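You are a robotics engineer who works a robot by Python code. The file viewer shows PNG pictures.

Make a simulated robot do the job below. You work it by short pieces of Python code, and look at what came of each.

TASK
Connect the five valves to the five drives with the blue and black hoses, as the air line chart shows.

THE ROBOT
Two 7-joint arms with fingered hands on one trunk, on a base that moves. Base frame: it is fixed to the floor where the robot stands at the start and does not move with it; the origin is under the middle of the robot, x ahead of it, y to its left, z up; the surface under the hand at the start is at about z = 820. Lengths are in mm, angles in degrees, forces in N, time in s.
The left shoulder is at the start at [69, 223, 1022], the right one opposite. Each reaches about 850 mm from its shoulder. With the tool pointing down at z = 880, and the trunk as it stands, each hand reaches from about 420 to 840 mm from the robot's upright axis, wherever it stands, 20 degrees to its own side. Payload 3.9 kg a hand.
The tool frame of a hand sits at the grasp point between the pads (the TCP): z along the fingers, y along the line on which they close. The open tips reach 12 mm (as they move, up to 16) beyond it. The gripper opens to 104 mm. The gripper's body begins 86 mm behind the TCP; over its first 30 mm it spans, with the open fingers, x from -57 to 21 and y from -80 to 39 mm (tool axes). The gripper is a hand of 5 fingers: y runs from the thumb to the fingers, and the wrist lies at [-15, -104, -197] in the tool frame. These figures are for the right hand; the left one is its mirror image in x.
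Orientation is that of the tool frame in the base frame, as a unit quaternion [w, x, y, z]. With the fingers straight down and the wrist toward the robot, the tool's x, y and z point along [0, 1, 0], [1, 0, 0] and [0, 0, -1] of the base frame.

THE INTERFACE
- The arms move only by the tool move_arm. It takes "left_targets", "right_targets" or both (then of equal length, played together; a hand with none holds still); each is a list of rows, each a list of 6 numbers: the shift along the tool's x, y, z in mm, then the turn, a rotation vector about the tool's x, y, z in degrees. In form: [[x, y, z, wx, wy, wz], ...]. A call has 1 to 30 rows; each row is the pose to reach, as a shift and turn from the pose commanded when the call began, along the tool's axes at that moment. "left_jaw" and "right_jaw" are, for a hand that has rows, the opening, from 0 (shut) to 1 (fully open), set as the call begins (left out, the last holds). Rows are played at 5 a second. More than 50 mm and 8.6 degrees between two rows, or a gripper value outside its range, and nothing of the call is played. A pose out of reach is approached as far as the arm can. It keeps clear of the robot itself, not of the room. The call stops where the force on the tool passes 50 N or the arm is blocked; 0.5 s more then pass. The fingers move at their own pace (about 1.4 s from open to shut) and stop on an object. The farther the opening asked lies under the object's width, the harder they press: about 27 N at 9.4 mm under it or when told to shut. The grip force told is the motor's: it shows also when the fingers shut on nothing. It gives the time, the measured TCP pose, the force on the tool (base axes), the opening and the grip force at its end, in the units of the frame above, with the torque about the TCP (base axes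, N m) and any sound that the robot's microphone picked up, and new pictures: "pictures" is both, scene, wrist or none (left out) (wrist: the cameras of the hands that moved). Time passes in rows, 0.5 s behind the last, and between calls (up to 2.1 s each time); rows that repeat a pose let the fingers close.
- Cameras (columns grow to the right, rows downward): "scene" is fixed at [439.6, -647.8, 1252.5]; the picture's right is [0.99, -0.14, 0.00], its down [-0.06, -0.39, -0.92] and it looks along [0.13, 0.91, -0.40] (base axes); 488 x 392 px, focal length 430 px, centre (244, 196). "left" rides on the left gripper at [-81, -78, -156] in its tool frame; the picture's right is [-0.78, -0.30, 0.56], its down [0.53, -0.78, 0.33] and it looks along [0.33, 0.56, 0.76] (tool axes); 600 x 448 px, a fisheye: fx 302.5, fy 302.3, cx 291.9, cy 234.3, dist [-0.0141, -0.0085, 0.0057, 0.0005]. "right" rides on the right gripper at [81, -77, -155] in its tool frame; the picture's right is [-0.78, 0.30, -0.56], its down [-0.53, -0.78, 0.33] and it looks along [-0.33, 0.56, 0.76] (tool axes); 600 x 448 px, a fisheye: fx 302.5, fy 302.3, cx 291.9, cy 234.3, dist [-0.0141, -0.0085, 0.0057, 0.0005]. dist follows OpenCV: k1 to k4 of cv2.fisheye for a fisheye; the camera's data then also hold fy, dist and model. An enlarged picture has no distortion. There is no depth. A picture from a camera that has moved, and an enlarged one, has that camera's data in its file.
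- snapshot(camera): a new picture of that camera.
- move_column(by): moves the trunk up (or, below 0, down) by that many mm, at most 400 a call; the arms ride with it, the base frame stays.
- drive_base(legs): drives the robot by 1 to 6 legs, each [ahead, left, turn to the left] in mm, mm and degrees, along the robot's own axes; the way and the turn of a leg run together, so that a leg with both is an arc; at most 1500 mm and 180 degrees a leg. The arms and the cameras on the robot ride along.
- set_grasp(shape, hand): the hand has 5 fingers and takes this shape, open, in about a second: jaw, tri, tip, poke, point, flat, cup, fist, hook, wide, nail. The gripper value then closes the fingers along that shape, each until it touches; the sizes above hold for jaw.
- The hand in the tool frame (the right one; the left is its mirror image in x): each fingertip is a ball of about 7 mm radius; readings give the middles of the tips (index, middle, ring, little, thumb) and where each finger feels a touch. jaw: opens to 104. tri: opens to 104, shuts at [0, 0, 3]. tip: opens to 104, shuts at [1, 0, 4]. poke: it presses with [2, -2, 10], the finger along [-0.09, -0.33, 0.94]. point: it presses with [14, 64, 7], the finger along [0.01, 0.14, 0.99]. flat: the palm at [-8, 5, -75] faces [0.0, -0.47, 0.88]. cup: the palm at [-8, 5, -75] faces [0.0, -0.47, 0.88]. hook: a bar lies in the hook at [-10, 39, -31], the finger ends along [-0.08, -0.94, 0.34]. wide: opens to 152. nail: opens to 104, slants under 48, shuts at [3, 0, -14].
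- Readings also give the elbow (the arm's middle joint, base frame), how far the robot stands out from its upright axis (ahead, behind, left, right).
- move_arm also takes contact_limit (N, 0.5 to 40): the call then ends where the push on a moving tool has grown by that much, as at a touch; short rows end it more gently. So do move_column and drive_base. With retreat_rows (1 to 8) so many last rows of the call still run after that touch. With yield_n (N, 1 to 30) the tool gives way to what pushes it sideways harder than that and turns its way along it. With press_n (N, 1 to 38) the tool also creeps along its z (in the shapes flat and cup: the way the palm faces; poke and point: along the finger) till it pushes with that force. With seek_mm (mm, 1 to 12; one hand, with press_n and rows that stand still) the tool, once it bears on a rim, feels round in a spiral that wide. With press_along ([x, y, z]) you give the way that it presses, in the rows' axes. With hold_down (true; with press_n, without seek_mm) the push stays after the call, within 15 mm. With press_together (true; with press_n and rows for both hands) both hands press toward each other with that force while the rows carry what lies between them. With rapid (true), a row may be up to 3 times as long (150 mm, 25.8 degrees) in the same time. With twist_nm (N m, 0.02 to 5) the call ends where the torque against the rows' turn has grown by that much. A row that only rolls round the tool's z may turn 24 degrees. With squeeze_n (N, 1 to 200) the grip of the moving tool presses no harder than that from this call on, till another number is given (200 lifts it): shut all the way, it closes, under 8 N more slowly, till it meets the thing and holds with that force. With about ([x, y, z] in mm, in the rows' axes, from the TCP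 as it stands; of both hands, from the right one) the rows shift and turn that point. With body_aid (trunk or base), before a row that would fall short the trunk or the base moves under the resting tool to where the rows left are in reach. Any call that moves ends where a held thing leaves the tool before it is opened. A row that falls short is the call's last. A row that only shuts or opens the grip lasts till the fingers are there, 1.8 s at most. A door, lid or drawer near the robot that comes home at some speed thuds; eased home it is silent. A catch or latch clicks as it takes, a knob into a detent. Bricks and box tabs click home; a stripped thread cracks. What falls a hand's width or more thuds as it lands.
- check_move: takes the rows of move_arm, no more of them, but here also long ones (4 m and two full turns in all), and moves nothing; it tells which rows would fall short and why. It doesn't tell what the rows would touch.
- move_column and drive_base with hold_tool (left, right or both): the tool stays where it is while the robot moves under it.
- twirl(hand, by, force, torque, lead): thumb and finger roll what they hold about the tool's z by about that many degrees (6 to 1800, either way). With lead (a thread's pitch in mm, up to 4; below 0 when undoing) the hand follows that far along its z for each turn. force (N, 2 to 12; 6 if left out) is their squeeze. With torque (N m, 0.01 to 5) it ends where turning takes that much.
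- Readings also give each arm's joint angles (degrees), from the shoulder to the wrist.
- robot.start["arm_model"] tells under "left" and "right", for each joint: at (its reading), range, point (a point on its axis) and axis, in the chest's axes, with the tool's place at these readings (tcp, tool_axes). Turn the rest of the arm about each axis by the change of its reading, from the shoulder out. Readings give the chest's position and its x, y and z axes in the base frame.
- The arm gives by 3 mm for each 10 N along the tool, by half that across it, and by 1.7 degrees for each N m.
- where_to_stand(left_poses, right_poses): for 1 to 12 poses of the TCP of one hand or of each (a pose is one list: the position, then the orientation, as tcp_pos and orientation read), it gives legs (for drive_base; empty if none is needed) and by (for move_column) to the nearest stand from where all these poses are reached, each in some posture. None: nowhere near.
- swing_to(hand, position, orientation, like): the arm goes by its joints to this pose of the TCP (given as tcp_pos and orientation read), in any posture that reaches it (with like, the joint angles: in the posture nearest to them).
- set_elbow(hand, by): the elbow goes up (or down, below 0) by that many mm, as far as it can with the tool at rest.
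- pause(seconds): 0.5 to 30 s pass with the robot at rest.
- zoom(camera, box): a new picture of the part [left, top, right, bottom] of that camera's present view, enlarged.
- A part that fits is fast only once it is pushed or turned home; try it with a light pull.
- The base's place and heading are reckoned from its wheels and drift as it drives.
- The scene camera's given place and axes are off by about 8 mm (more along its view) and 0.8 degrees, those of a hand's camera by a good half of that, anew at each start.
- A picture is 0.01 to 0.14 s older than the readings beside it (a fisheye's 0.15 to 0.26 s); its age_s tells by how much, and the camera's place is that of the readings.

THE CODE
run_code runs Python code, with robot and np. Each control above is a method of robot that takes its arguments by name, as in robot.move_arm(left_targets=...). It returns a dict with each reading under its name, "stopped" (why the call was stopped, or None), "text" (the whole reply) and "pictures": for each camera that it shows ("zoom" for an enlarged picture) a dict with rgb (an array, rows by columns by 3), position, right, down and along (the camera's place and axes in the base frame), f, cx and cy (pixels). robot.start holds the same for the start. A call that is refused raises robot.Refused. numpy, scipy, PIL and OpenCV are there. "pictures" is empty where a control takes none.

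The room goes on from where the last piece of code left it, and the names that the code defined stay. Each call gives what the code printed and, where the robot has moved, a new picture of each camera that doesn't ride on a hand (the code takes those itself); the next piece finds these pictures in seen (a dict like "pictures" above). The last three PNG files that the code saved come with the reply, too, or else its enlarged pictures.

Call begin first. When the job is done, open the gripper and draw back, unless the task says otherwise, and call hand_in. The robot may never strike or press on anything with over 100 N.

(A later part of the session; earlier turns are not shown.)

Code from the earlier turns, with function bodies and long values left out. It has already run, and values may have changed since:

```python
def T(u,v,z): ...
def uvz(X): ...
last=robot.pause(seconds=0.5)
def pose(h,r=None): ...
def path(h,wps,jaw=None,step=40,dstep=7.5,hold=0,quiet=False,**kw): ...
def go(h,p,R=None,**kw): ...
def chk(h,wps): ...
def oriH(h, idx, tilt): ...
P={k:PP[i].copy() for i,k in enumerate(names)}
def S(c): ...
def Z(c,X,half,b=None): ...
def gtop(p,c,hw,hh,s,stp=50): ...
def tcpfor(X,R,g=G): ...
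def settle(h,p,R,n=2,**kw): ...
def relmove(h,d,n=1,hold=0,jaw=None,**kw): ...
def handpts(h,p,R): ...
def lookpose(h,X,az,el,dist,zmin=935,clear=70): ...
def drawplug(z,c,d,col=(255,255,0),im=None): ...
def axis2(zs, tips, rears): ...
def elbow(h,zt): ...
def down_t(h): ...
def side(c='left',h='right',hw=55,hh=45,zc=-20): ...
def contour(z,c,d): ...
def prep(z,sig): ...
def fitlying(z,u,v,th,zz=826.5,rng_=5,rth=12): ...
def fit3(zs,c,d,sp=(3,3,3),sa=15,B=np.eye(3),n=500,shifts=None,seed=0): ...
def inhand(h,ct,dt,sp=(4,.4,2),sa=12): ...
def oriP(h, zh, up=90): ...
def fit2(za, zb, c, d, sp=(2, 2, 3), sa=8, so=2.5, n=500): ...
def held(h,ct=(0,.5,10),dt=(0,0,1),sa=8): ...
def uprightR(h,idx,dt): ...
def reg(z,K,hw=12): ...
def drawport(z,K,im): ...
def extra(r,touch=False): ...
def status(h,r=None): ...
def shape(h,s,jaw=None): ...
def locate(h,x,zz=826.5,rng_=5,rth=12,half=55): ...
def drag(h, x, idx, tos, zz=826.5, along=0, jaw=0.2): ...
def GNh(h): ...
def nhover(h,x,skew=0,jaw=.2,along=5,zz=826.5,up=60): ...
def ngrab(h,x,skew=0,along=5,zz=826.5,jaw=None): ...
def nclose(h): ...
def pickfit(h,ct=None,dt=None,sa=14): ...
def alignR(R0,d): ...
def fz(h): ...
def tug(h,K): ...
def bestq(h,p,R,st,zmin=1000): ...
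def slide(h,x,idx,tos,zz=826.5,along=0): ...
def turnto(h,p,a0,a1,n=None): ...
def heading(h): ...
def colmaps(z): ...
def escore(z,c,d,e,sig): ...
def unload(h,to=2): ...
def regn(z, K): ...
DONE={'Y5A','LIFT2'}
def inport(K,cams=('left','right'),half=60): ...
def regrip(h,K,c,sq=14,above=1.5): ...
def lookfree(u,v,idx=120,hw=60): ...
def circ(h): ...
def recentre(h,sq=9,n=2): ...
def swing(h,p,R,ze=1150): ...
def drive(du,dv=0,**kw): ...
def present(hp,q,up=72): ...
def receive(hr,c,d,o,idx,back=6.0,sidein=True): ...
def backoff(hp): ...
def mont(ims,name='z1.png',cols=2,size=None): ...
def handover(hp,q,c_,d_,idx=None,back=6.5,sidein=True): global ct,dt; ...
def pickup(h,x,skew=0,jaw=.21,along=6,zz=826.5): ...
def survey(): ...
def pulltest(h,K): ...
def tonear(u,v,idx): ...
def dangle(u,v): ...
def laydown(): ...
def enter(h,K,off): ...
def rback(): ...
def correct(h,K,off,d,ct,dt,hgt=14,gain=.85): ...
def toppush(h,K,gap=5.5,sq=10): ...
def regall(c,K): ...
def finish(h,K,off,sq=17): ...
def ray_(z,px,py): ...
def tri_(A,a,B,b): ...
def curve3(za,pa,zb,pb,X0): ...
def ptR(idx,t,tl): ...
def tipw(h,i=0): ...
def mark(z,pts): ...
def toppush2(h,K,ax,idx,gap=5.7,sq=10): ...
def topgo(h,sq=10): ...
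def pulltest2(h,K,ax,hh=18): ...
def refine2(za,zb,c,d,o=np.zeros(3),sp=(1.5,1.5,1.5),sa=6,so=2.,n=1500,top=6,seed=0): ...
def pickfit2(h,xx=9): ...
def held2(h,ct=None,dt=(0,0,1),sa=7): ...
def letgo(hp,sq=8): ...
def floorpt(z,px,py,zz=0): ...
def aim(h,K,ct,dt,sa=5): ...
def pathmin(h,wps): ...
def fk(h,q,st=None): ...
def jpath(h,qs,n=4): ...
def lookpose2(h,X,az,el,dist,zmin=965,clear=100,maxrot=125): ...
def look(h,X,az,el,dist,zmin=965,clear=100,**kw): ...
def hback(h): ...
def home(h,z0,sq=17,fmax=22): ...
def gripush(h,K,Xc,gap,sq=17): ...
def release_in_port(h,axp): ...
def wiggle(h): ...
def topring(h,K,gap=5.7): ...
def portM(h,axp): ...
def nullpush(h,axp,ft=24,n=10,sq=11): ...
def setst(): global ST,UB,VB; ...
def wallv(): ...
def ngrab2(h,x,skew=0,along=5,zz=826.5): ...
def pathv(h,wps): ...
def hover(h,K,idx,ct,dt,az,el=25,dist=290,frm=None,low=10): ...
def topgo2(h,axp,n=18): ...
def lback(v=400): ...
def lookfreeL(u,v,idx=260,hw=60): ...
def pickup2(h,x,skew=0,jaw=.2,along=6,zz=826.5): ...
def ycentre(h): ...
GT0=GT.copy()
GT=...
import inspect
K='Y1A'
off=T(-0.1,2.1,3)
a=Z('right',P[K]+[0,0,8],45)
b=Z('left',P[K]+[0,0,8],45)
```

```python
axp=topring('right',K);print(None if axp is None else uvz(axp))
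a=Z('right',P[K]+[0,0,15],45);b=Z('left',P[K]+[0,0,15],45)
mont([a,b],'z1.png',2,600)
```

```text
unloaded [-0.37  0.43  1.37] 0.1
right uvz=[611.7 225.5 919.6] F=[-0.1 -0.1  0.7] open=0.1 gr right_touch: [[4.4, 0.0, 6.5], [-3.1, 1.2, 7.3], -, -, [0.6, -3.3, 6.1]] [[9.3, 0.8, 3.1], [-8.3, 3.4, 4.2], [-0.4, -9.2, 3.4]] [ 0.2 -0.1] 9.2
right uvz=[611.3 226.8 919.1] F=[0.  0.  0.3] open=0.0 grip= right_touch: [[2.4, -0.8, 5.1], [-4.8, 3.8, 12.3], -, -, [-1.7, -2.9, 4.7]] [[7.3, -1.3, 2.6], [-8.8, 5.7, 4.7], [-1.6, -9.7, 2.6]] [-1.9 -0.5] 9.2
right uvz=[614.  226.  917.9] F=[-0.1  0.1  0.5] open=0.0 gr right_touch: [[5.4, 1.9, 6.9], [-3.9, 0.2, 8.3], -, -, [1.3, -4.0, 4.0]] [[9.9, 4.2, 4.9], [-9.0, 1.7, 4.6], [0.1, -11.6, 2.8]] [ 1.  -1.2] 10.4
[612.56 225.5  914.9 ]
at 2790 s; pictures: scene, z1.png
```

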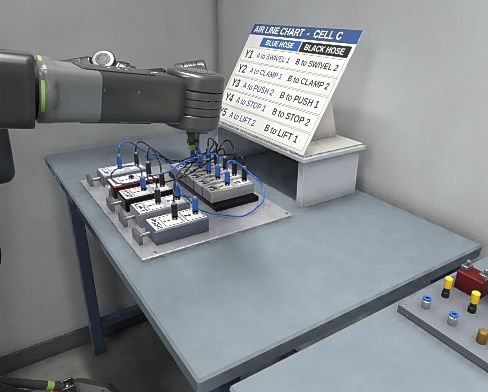

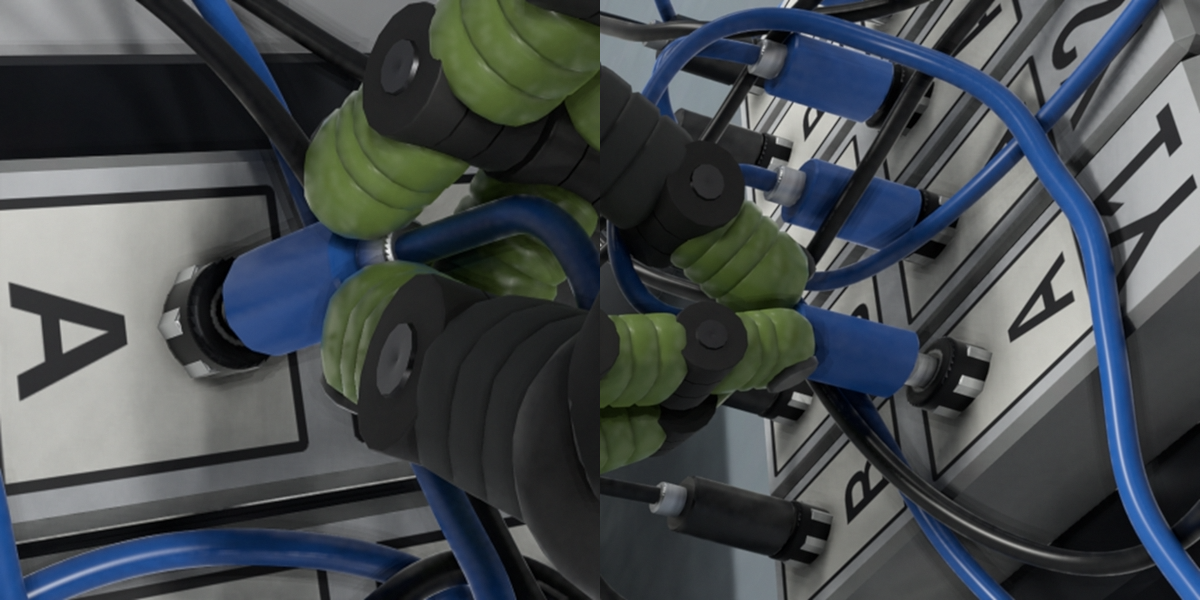

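```python
ok=topgo2('right',axp);print(ok,status('right'),last['text'][-300:])
a=Z('right',P[K]+[0,0,15],45);b=Z('left',P[K]+[0,0,15],45)
mont([a,b],'z1.png',2,600)
```

```text
>> heard: snap
2.9:4(0.01) 2.8:8(0.09) 3.0:11(0.05) 3.3:14(0.07) 3.6:16(0.10) 8.0:15(0.02)
True right uvz=[612.5 225.  909.9] F=[-1.  -0.6 15. ] open=0.0 grip=5.2 q=[ 82   2 -88  70  72 -52  12] elb=[ 439 -146 1118] he tool's z of: [90.0, -50.0]
trunk travel left (down, up): [-290.0, 101.0]
robot x, y, heading: [56.4, 100.2, 24.3]
stands out: [584.0, 373.0, 597.0, 281.0]
chest position: [38.4, 95.9, 1176.7]
chest axes: [[0.9116, 0.4092, -0.0378], [-0.4096, 0.9123, -0.0019], [0.0337, 0.0172, 0.9993]]
heard: snap
at 2797 s; pictures: scene, z1.png
```

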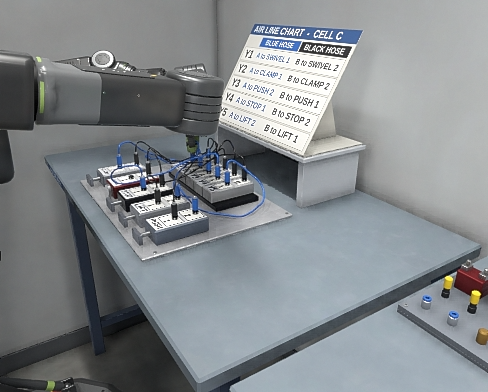

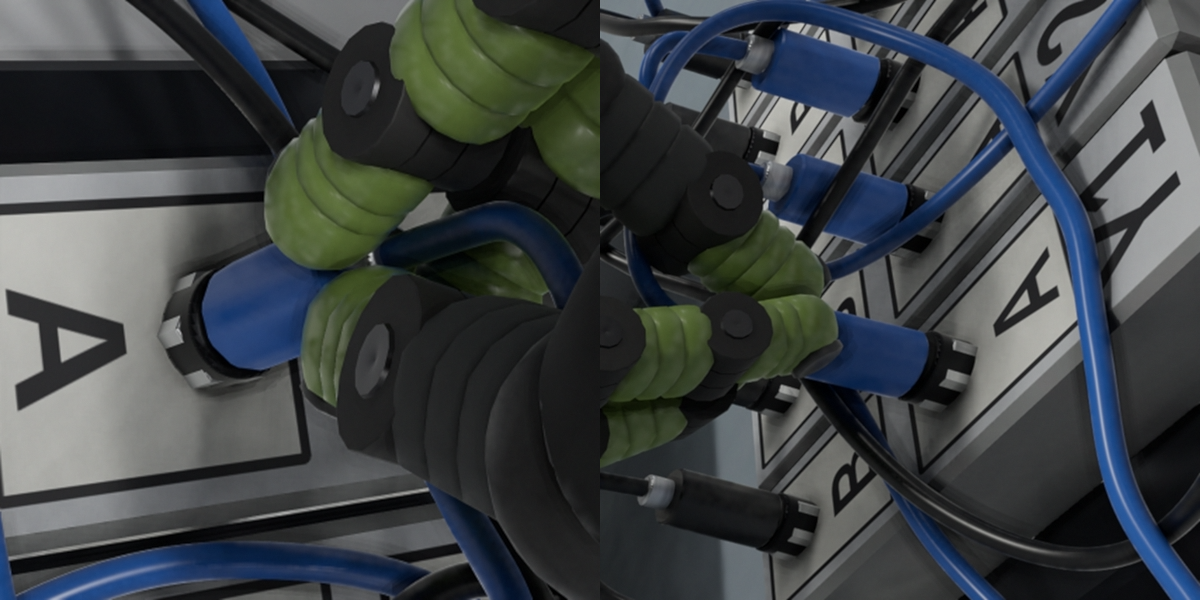

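```python
z=pulltest2('right',K,axp);DONE.add(K)
b=S('left');c_=S('right')
mont([z,b,c_],'z1.png',3,500)
```

```text
unloaded [-0.85  0.68  2.02] 0.0
right uvz=[612.8 225.2 899.5] F=[0.3 0.2 0.1] open=5.1 grip=6.7 q=[ 82   2 -89  70  72 -51  13] elb=[ 439 -148 1116] (array([ 0.65, -1.08]), np.float64(11.221736754016945))
pull [ 1.5 -0.6 -4.5] rise 3.2 [ 2.7 -0.3]
right uvz=[ 612.7  224.2 1013.3] F=[ 1.  -1.1 -0.5] open=22.4 grip=0.0 q=[ 92   2 -82  72  79 -60  13] elb=[ 443 -150 1178]
at 2813 s; pictures: scene, z1.png
```

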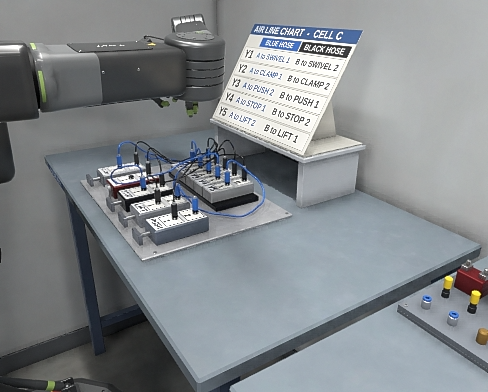

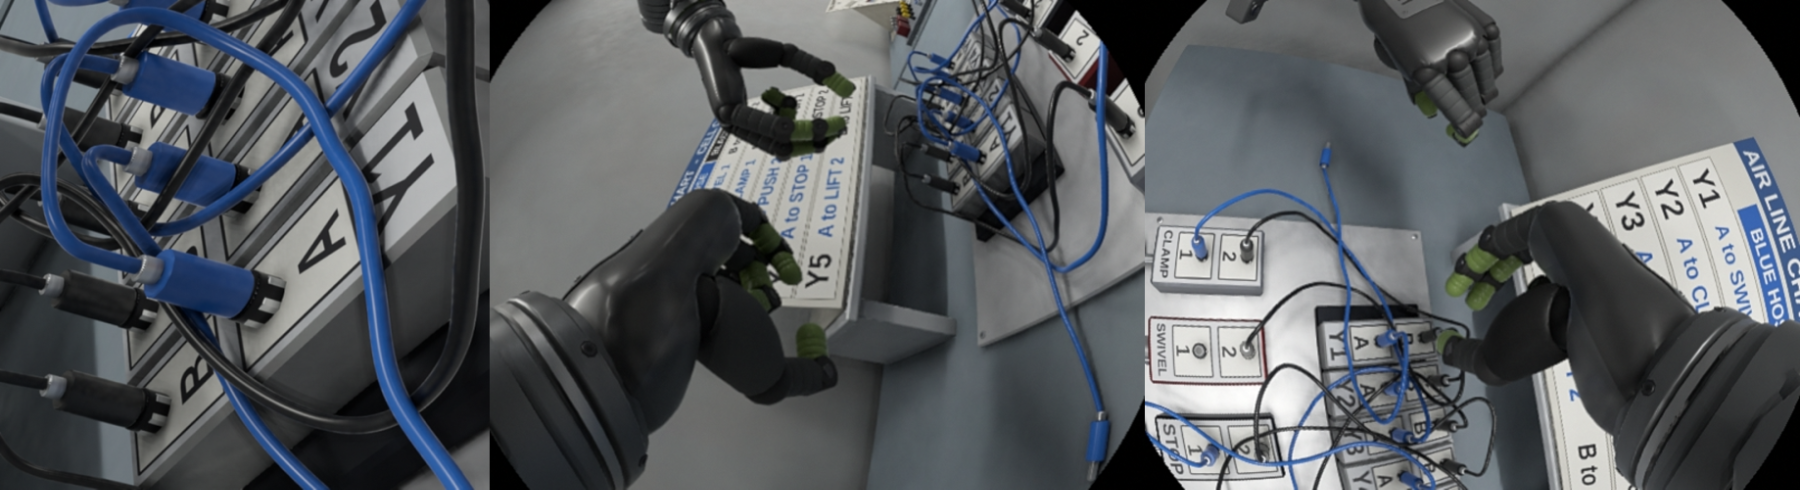

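```python
go('right',T(600,40,1090),oriH('right',155,0));print(status('right'))
print(heading('left'), pose('left')[1].round(2))
ok=lback()
```

```text
right uvz=[ 600.7   39.2 1087.8] F=[-0.2 -0.5 -0.2] open=22.4 grip=0.0 q=[ 94  30 -73  89  95 -71  -5] elb=[ 406 -301 1192]
212.41440900566298 [[ 0.44  0.55  0.71]
 [ 0.67 -0.73  0.14]
 [ 0.59  0.42 -0.69]]
left uvz=[ 572.9  398.9 1049.4] F=[-0.  -0.5  0.2] open=26.2 grip=0.1 q=[ 59  64 -35 113  65 -87  32] elb=[ 251  585 1108] 660.1845555227352
at 2818 s; pictures: scene
```

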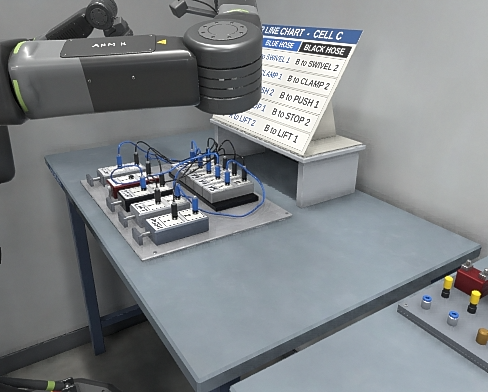

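```python
drive(-82,0);setst()
for k in P: P[k]=P[k]+T(3.5,-.7,0)
ims=lookfreeL(560,470)
mont(ims,'z1.png',2,600)
```

```text
base [11.5 69.3] 24.0 
ST [  -5.59   71.16 1179.3 ] 11.452447407761145 69.30549363775188
left fk err [-2.62 -1.38  3.52]
right fk err [-1.4  -1.11  2.68]
left uvz=[611.2 506.5 931.1] F=[-0.5  0.2  0.3] open=26.2 grip=0.1 q=[ 78  61 -76  71  83 -52   0] elb=[ 209  571 1138] 636.3054936377519
at 2823 s; pictures: scene, z1.png
```

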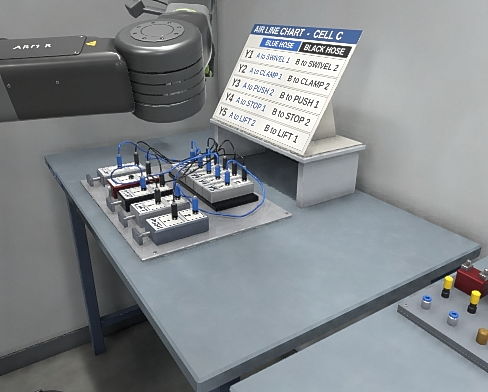

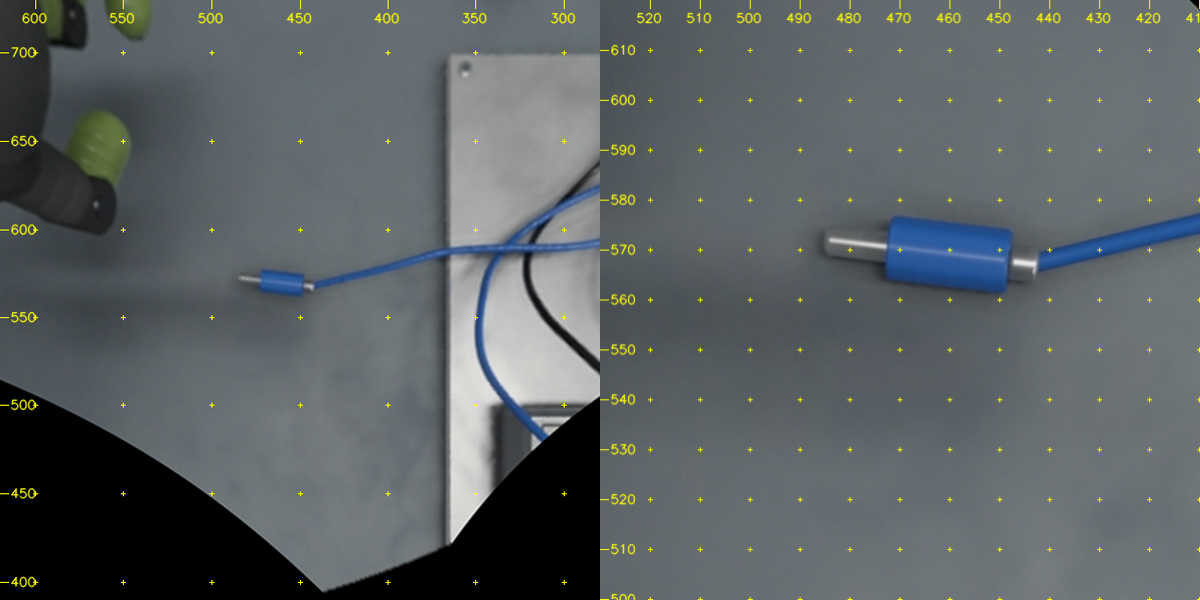

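```python
COL='blue'
x,s,im=locate('left',(569,460,84),826.5,4,8)
c_,d_,ims=pickup2('left',x,along=6)
mont([im]+ims,'z1.png',2,500);print(status('left'),wallv())
```

```text
plug [568.7 460.1  82.5] score 0.61
left uvz=[569.7 467.1 833.9] F=[-0.9 -0.7  0.5] open=20.2 grip=0.1 q=[ 69  63 -83  83  70 -39  19] elb=[ 186  578 1114]
plug [569.5 459.1  83.2] score 0.65
   >> stopped in row 12 (left hand): contact
left uvz=[572.  467.8 812.1] F=[ 0.1 -0.5 -0.5] open=21.5 grip=0.1 q=[ 66  62 -83  81  68 -37  20] elb=[ 188  572 1105] STOP stopped in row 12 (left hand): contact
left uvz=[572.  467.3 811.7] F=[ 0.5 -0.4  2.7] open=8.0 grip=5.1 q=[ 66  62 -83  81  68 -37  20] elb=[ 188  572 1105] left_touch: [[-4.5, 8.1, -11.8], -, -, -, [-2.9, -6.9, -14.6]]
left uvz=[571.1 468.1 821.3] F=[ 0.3  0.1 -0.2] open=6.2 grip=12.8 q=[ 67  63 -82  82  68 -38  20] elb=[ 187  573 1108] left_touch: [[-3.7, 5.0, -14.0], -, -, -, [-2.0, -6.7, -14.8]]
inhand [ -6.43  -0.86 -12.28] [ 1.    0.07 -0.03] 0.64
left uvz=[571.1 468.1 821.3] F=[ 0.3  0.1 -0.2] open=6.2 grip=12.8 q=[ 67  63 -82  82  68 -38  20] elb=[ 187  573 1108] 640.3054936377519
at 2837 s; pictures: scene, z1.png
```

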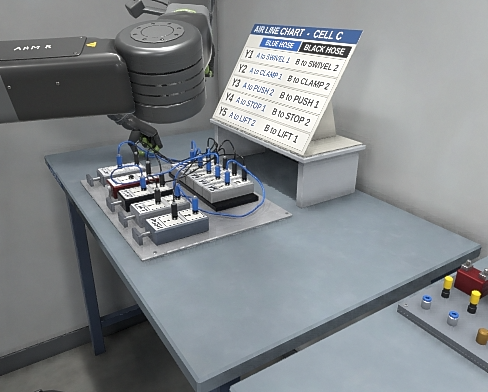

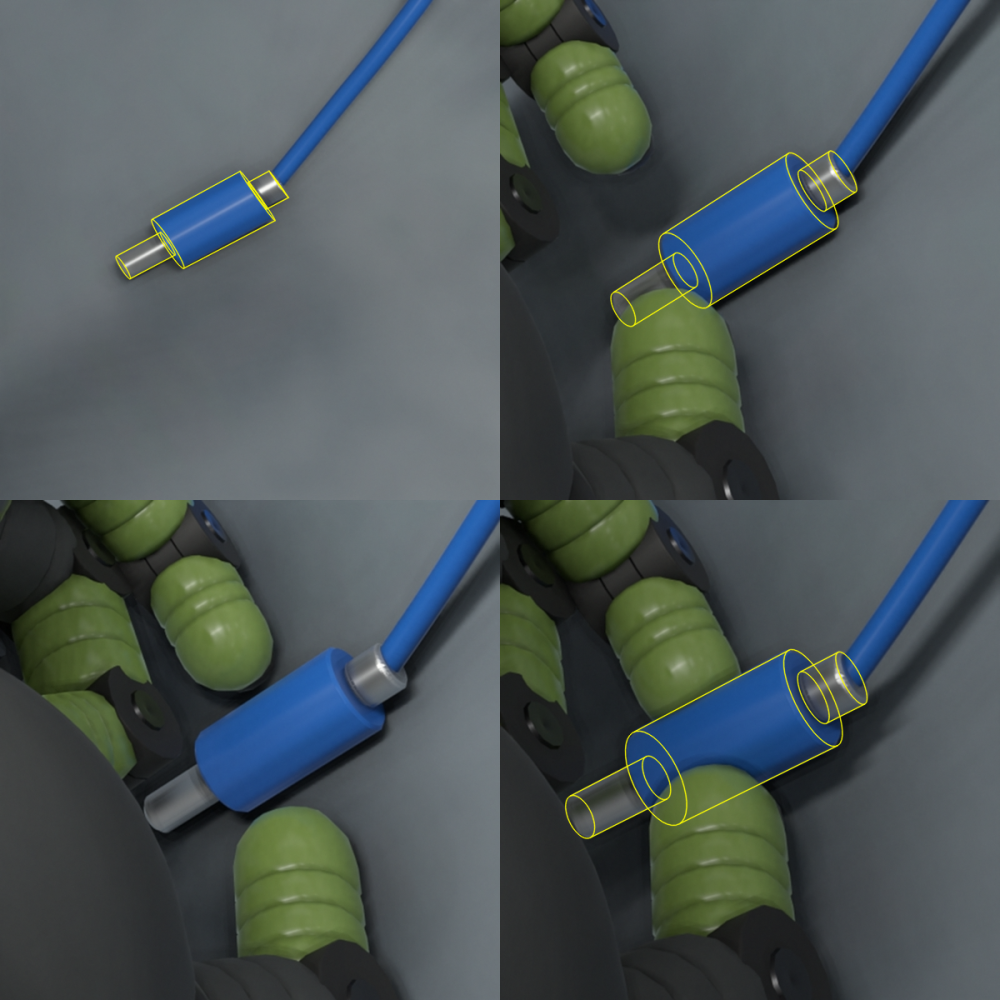

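```python
q=T(520,260,1020)
go('right',T(500,60,1090),oriH('right',160,0),jaw=.25)
ok=present('left',q);print(ok,wallv())
if ok:
    go('right',q+T(-15,-125,70),oriH('right',160,0),jaw=.25)
    c,d,o,ims=pickfit2('left',7)
    mont(ims+[S('left'),S('right')],'z1.png',2,500)
print(GT,GT0)
```

```text
left uvz=[ 519.1  261.7 1020. ] F=[-0.3 -0.3  0.2] open=6.1 grip=13.1 q=[ 53  67 -59  98 142 -30   7] elb=[ 154  586 1090]
True 660.3054936377519
pick c [ -9.53  -2.08 -10.02] d [ 0.98  0.22 -0.03] world [ 517.47  268.43 1032.03] [ 0.25  0.31 -0.92] off [-0.56 -0.8  -0.97] scores 0.60 0.17
[0.  0.5 3.5] [0.  0.5 3.5]
at 2844 s; pictures: scene, z1.png
```

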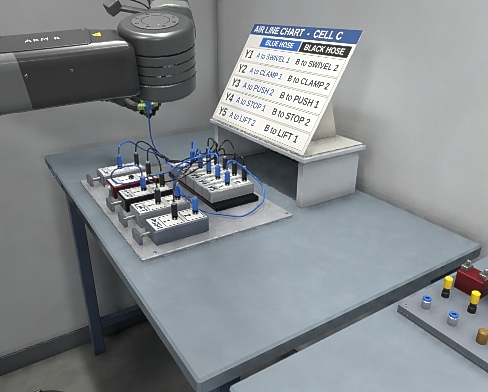

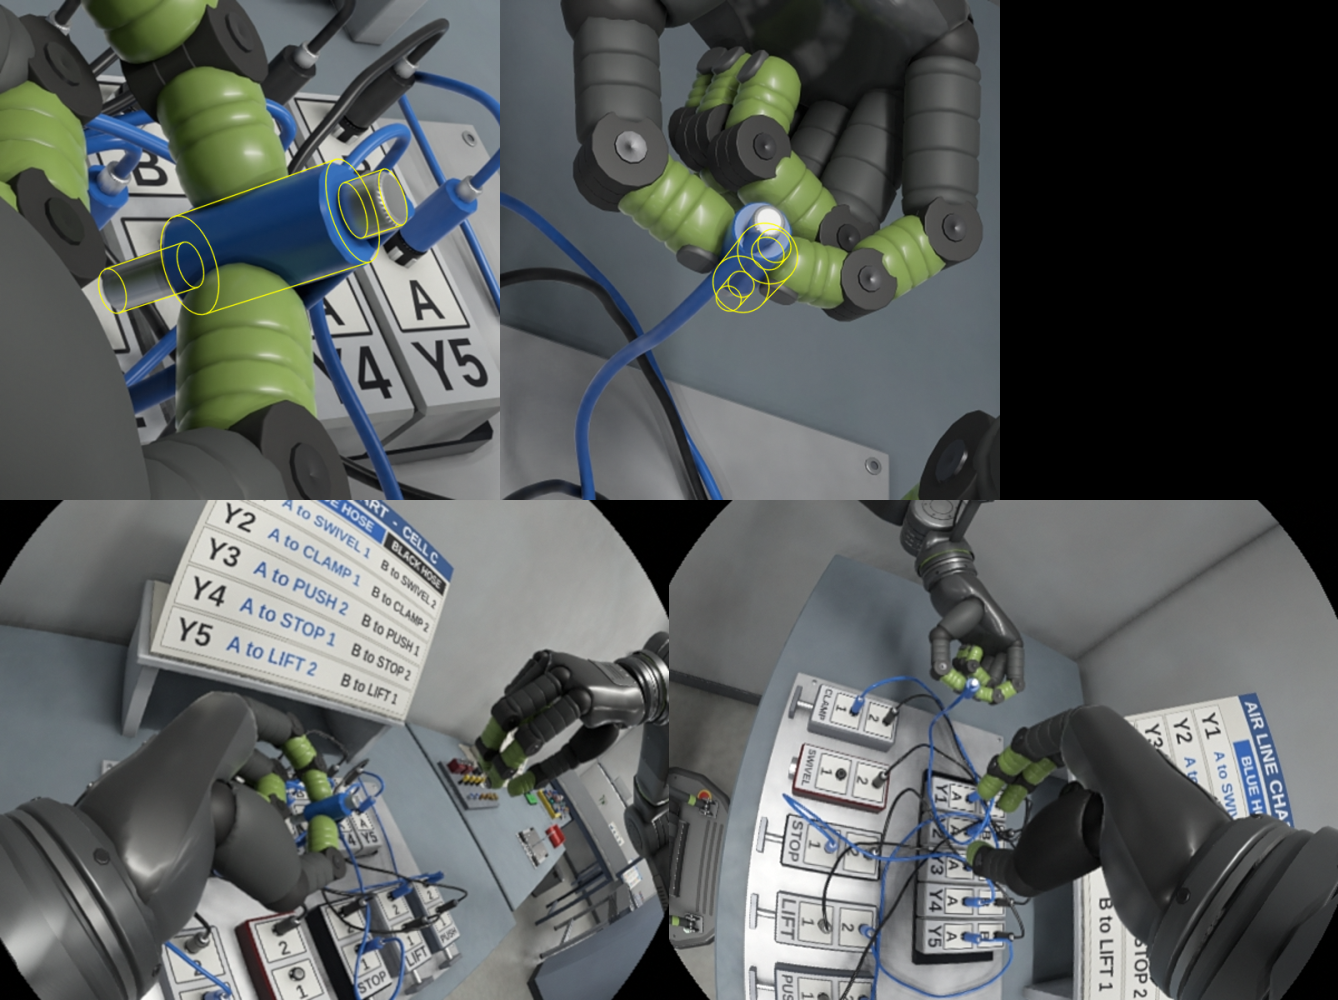

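```python
p,Rm=pose('left');za=Z('left',c,50);zb=Z('right',c,50)
res=[]
for o0 in (T(0,5,0),T(0,3,3),T(-2,4,0)):
    zb2=dict(zb);zb2['position']=zb['position']-o0
    r=refine2(za,zb2,c,d,sp=(1.3,1.5,2.0),sa=5,n=1500);res.append((r[3]+r[4],r[0],r[1],r[2]+o0))
    print(uvz(r[0]),uvz(r[1]),uvz(r[2]+o0),r[3],r[4],Rm.T@(r[0]-p))
_,c1,d1,o1=max(res,key=lambda t:t[0])
mont([drawplug(za,c1,d1),drawplug(zb,c1+o1,d1),zb],'z1.png',3,600)
```

```text
[ 517.73  268.04 1031.47] [ 0.26  0.31 -0.91] [-2.09  4.53 -1.57] 0.6173857488317289 0.2792185407715435 [-9.11 -1.79 -9.5 ]
[ 517.55  268.39 1031.7 ] [ 0.26  0.3  -0.92] [-2.87  3.03  1.4 ] 0.6115668884727076 0.27581900551818234 [-9.23 -1.99 -9.89]
[ 517.65  268.19 1031.55] [ 0.26  0.3  -0.92] [-2.52  3.69 -0.55] 0.6150067827598752 0.28127393557842567 [-9.13 -1.88 -9.66]
at 2844 s; pictures: z1.png
```

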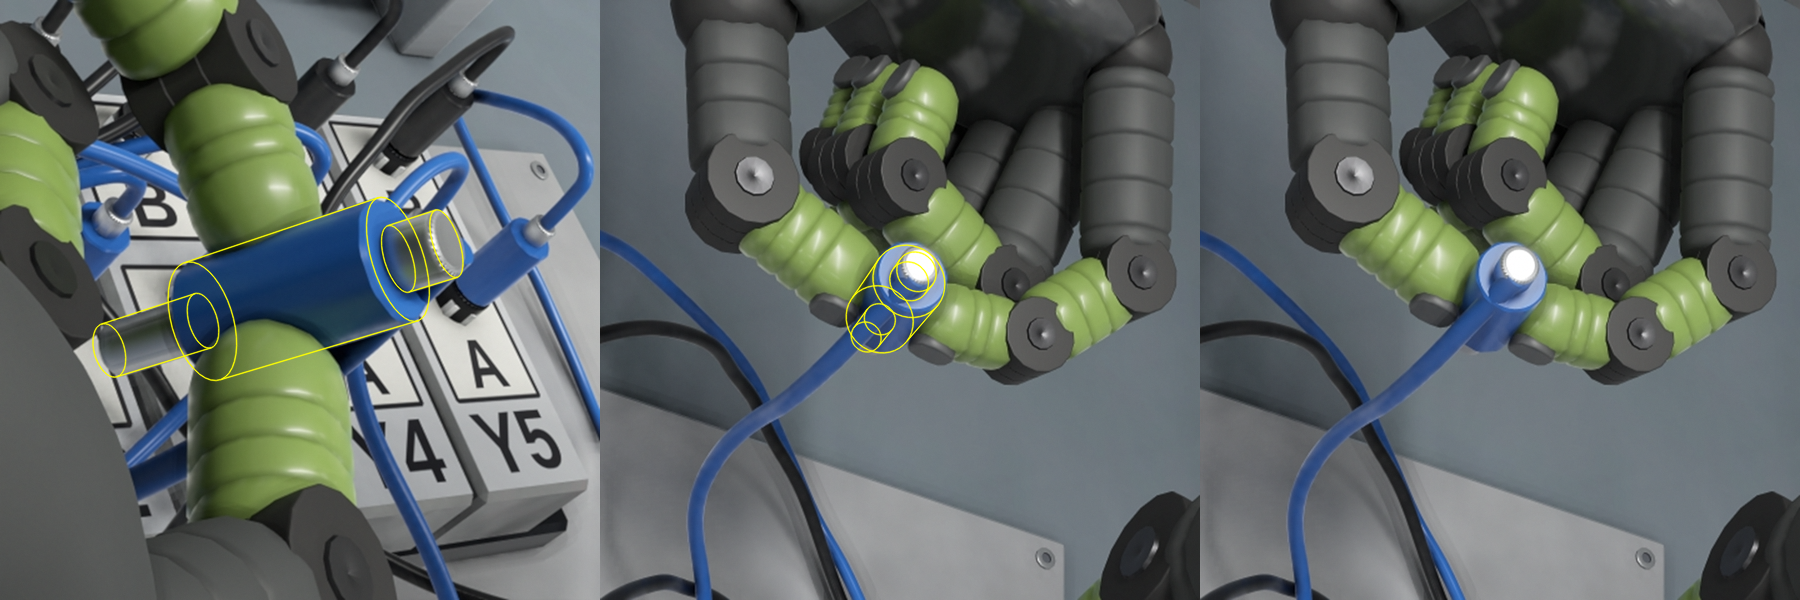

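```python
c,d,o=c1,d1,o1
sc=Z('scene',c+[0,0,-25],70)
za=Z('left',c,70);zb=Z('right',c,70)
mont([za,zb,sc],'z1.png',3,600);print(za['rgb'].shape,sc['rgb'].shape)
```

```text
(600, 600, 3) (392, 488, 3)
at 2844 s; pictures: z1.png
```

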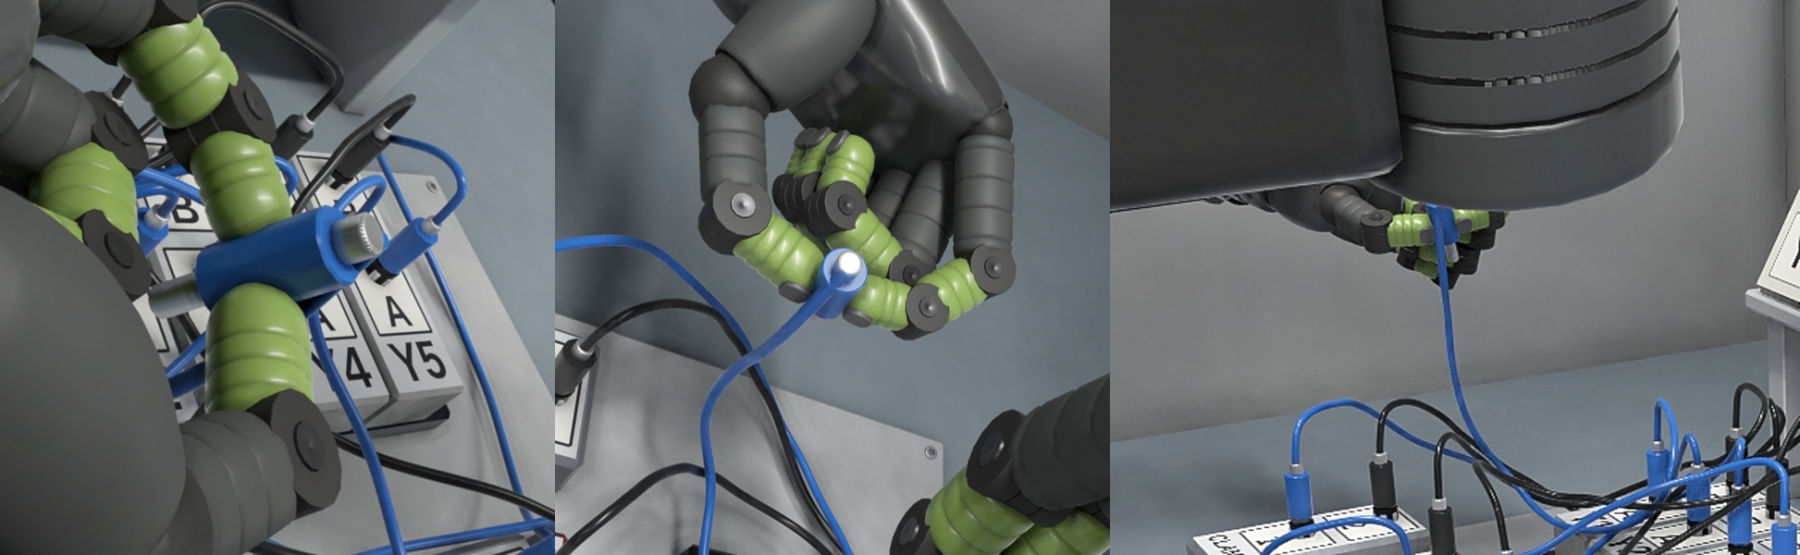

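```python
GT=np.array([0,3.8,3.5])
try:
    ok,ims=receive('right',c,d,o,183,4.5,True)
finally:
    GT=GT0
print(ok,circ('right'))
mont(ims+[Z('left',c,50)],'z1.png',3,600)
```

```text
right uvz=[ 508.2  260.  1055.7] F=[-0.5 -0.4  0. ] open=26.8 grip=0.1 q=[ 84   6 -73  78  90 -49 -33] elb=[ 357 -172 1140]
recv fit [3.05 1.11 0.28] [ 0.26  0.26 -0.93] 0.48 picker view [ 0.27  0.3  -0.92] 0.41
  circ [ 1.2 -1.4] 11.8 0.0
right uvz=[ 516.6  270.6 1038.4] F=[-0.4  2.4  2.4] open=0.0 grip=9.0 q=[ 83   4 -73  75  90 -48 -35] elb=[ 358 -158 1129] left_touch: [[-4.0, 4.5, -11.0], -, -, -, [-1.7, -8.9, -15.1]] | right_touch: [[10.0, 3.7, 7.1], [-6.6, 1.6, 9.5], -, -, [1.6, -7.6, 5.2]]
True (array([ 1.15, -1.38]), np.float64(11.763582935726452))
at 2853 s; pictures: scene, z1.png
```

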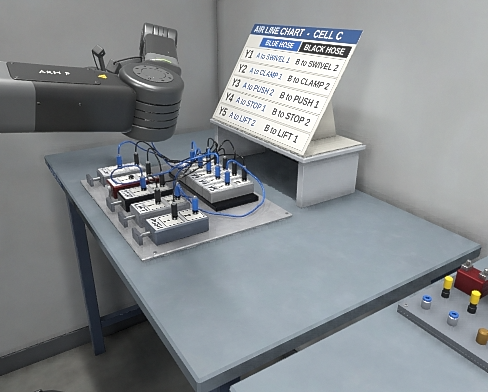

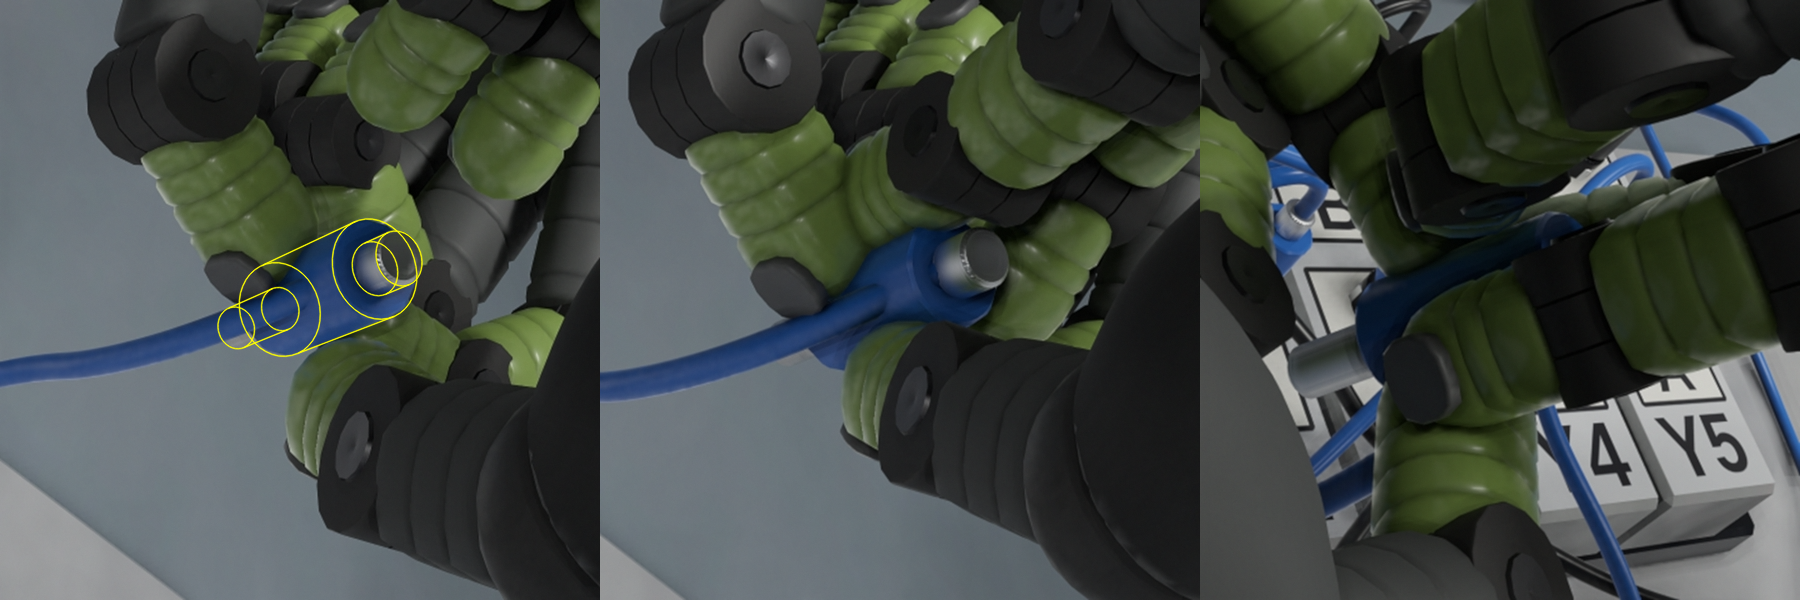

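```python
print(ycentre('right'))
ct,dt,i3=letgo('left')
print(ct,dt)
mont(i3 if isinstance(i3,list) else [i3],'z1.png',3,600)
```

```text
True
right uvz=[ 517.1  268.3 1036.8] F=[-0.2  0.3 -0.2] open=0.0 grip=6.1 q=[ 83   4 -73  75  90 -48 -36] elb=[ 355 -164 1128] right_touch: [[6.0, 3.1, 2.5], [-5.0, -1.4, 3.6], -, -, [-2.2, -6.2, 3.9]] circ [ 1.7 -2.2] 10.7
held c [ 1.61 -1.71 10.93] d [-0.05 -0.04  1.  ] tip [ 0.36 -2.64 35.38] off [-0.68 -1.07  1.07] scores 0.24 0.39
[ 1.61 -1.71 10.93] [-0.05 -0.04  1.  ]
at 2858 s; pictures: scene, z1.png
```

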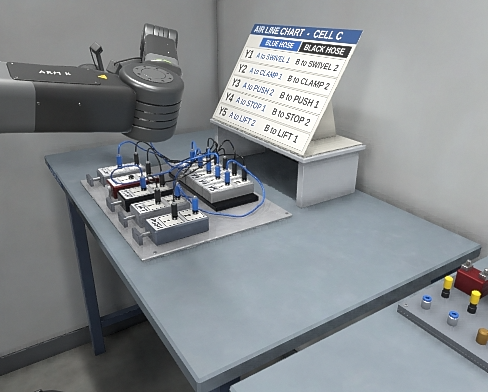

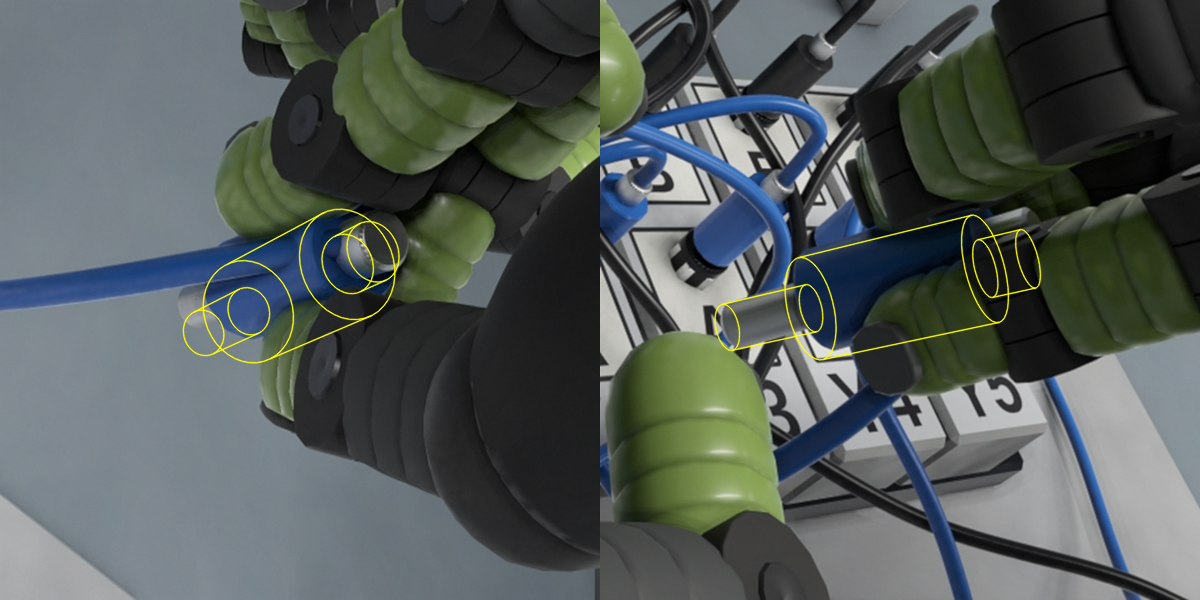

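```python
backoff('left')
K='SWIVEL1'
RL=uprightR('right',178,dt)
path('right',[(T(490,245,1005),RL)],step=10,dstep=4,hold=2);print(status('right'),circ('right'))
p,Rm=pose('right');cw=p+Rm@ct
look('left',cw+[0,0,-10],126,20,300,clear=105,zmin=965);print(wallv())
ct,dt,i3=held2('right',ct,dt)
mont(i3+[Z('left',cw+[0,0,-40],130),Z('scene',cw+[0,0,-40],130)],'z1.png',2,600)
```

```text
left uvz=[ 473.8  448.5 1039.8] F=[ 0.3 -0.7  0.2] open=27.4 grip=0.1 q=[ 53  78 -34 101  95 -70   9] elb=[ 108  611 1138]
right uvz=[ 489.3  244.6 1005.7] F=[-0.2 -0.1 -0.4] open=0.0 grip=5.5 q=[ 87   0 -77  65  99 -65 -26] elb=[ 360 -132 1154] (array([ 1.67, -2.18]), np.float64(10.652445077583042))
left uvz=[480.4 436.9 986.3] F=[ 0.2 -0.4 -0.1] open=27.4 grip=0.0 q=[ 40  80 -33 107 102 -55 -64] elb=[  93  614 1132]
684.3054936377519
held c [ 1.   -1.7   9.96] d [0.01 0.02 1.  ] tip [ 1.14 -1.29 34.46] off [-0.79  0.12 -1.69] scores 0.29 0.41
at 2866 s; pictures: scene, z1.png
```

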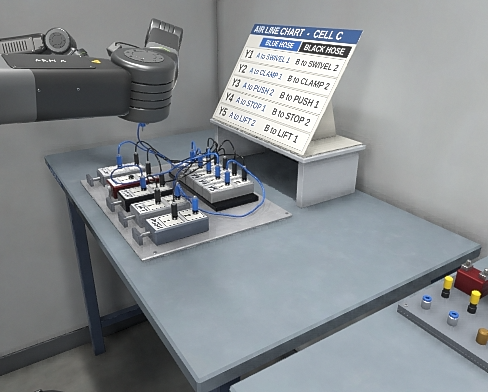

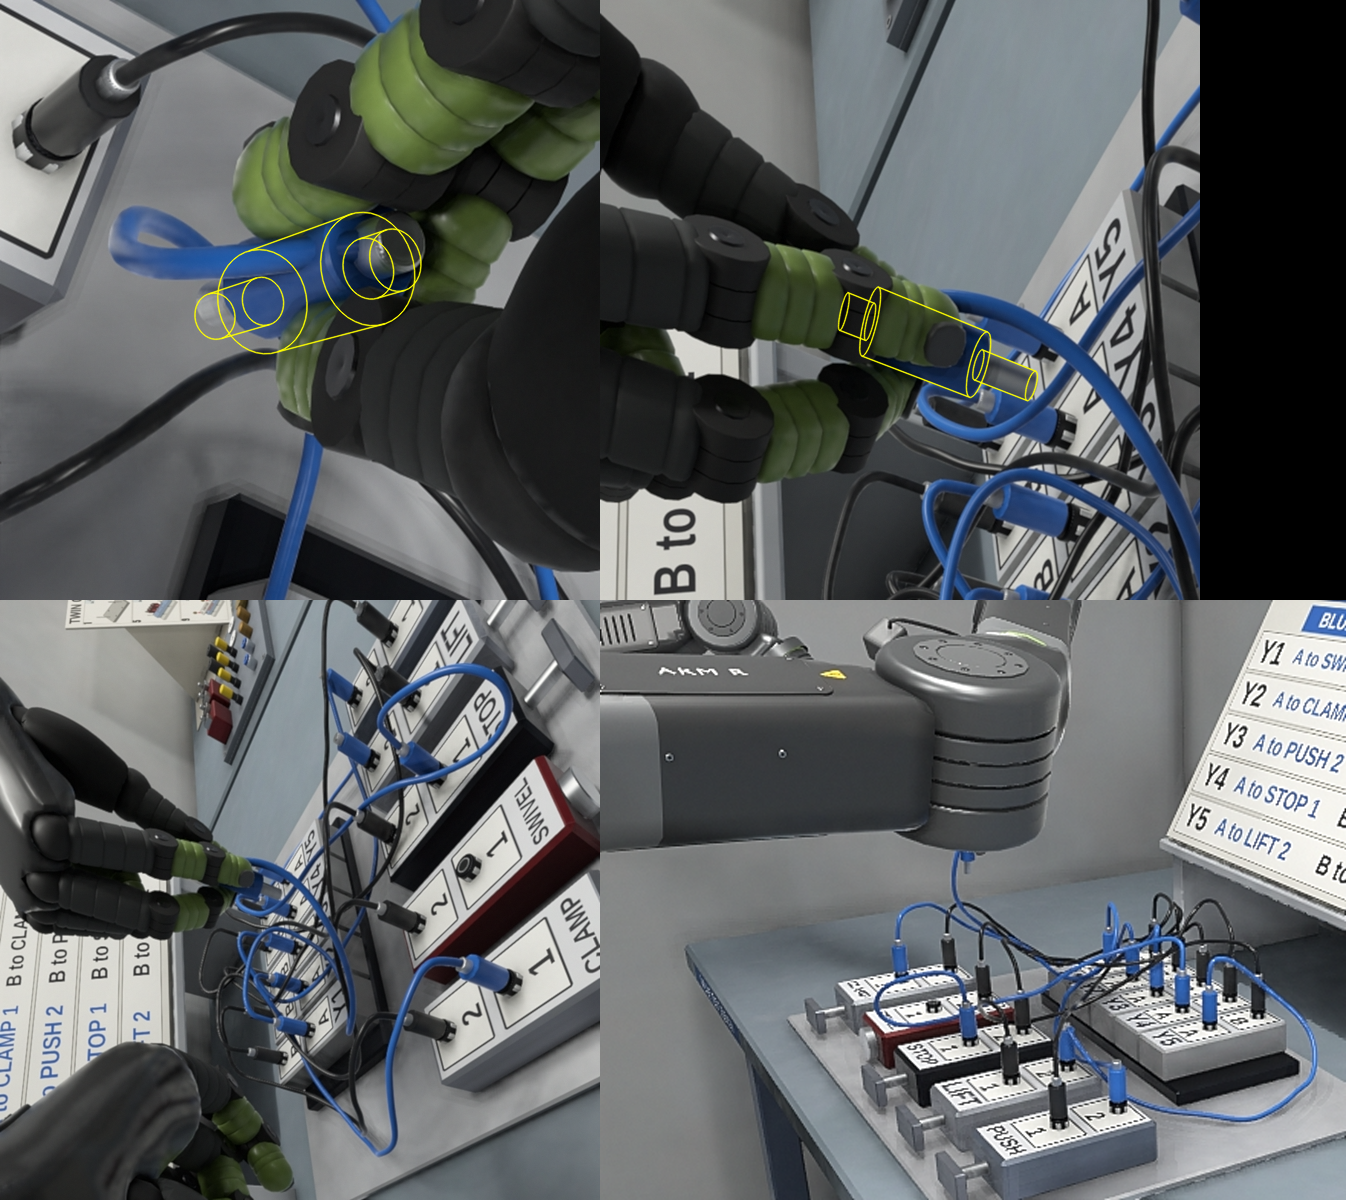

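```python
for idx in (150,130,115,100):
    RL=uprightR('right',idx,dt);qq=P[K]-RL@(ct+24.5*dt)
    wps=[(T(480,240,1000),RL),(qq+[0,0,60],RL),(qq,RL),(qq-[0,0,12],RL)]
    print(idx,chk('right',wps)[:200])
    try: print('   ',bestq('right',qq,RL))
    except Exception as e: print(e)
```

```text
150 every row is in reach
right fingertips at the last pose, as now bent (base frame): [[300.0, 390.0, 887.0], [319.0, 384.0, 890.0], [334.0, 379.0, 959.0], [346.0, 377.0, 963.0], [313.0, 372.0, 889.0]]
bestq() missing 1 required positional argument: 'st'
130 every row is in reach
right fingertips at the last pose, as now bent (base frame): [[303.0, 393.0, 887.0], [319.0, 381.0, 890.0], [331.0, 371.0, 959.0], [342.0, 364.0, 963.0], [309.0, 371.0, 889.0]]
bestq() missing 1 required positional argument: 'st'
115 every row is in reach
right fingertips at the last pose, as now bent (base frame): [[306.0, 393.0, 887.0], [318.0, 378.0, 890.0], [327.0, 365.0, 959.0], [336.0, 357.0, 963.0], [306.0, 371.0, 889.0]]
bestq() missing 1 required positional argument: 'st'
100 every row is in reach
right fingertips at the last pose, as now bent (base frame): [[309.0, 394.0, 887.0], [317.0, 376.0, 890.0], [322.0, 361.0, 959.0], [328.0, 350.0, 963.0], [303.0, 373.0, 889.0]]
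bestq() missing 1 required positional argument: 'st'
at 2866 s; pictures: scene
```

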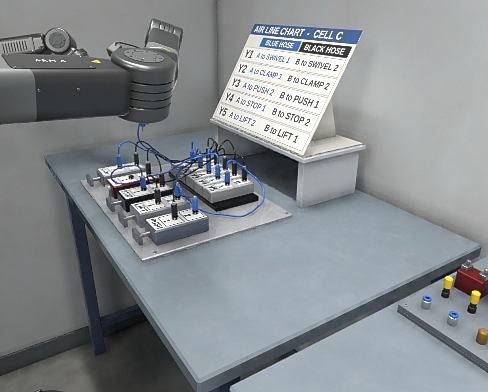

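```python
for idx in (150,130,115,100):
    RL=uprightR('right',idx,dt);qq=P[K]-RL@(ct+24.5*dt);print(idx,bestq('right',qq,RL,ST))
RL=uprightR('right',140,dt);qq=P[K]-RL@(ct+24.5*dt)
path('right',[(T(470,235,995),RL),(qq+[0,0,55],RL)],step=8,dstep=4,hold=2);print(status('right'),circ('right'))
p,Rm=pose('right');cw=p+Rm@ct
mont([Z('right',cw+[0,0,-25],90),Z('left',cw+[0,0,-25],90),Z('scene',cw+[0,0,-25],90)],'z1.png',3,600)
```

```text
150 (np.float64(29.719187913850533), array([ 79.92,   6.72, -88.94,  91.75,  60.64, -57.77,  29.64]), array([ 393.02,  -10.94, 1108.28]))
130 (np.float64(27.067500560836123), array([ 81.64,   4.07, -91.89,  94.75,  49.38, -66.86,  57.44]), array([ 388.88,    3.83, 1116.79]))
115 (np.float64(23.732174851365073), array([ 79.12,   0.73, -89.88,  94.5 ,  42.93, -78.53,  71.6 ]), array([ 378.19,   19.98, 1103.41]))
100 (np.float64(19.532230953522344), array([ 79.77,  -3.47, -90.98,  92.  ,  41.67, -87.67,  85.96]), array([ 367.29,   41.36, 1107.1 ]))
right uvz=[442.7 221.9 959.2] F=[-0.5  0.1  0.4] open=0.0 grip=5.6 q=[ 92   6 -92  95  64 -61  47] elb=[ 362 -169 1173] (array([ 1.69, -2.27]), np.float64(10.699674197520661))
at 2870 s; pictures: scene, z1.png
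```

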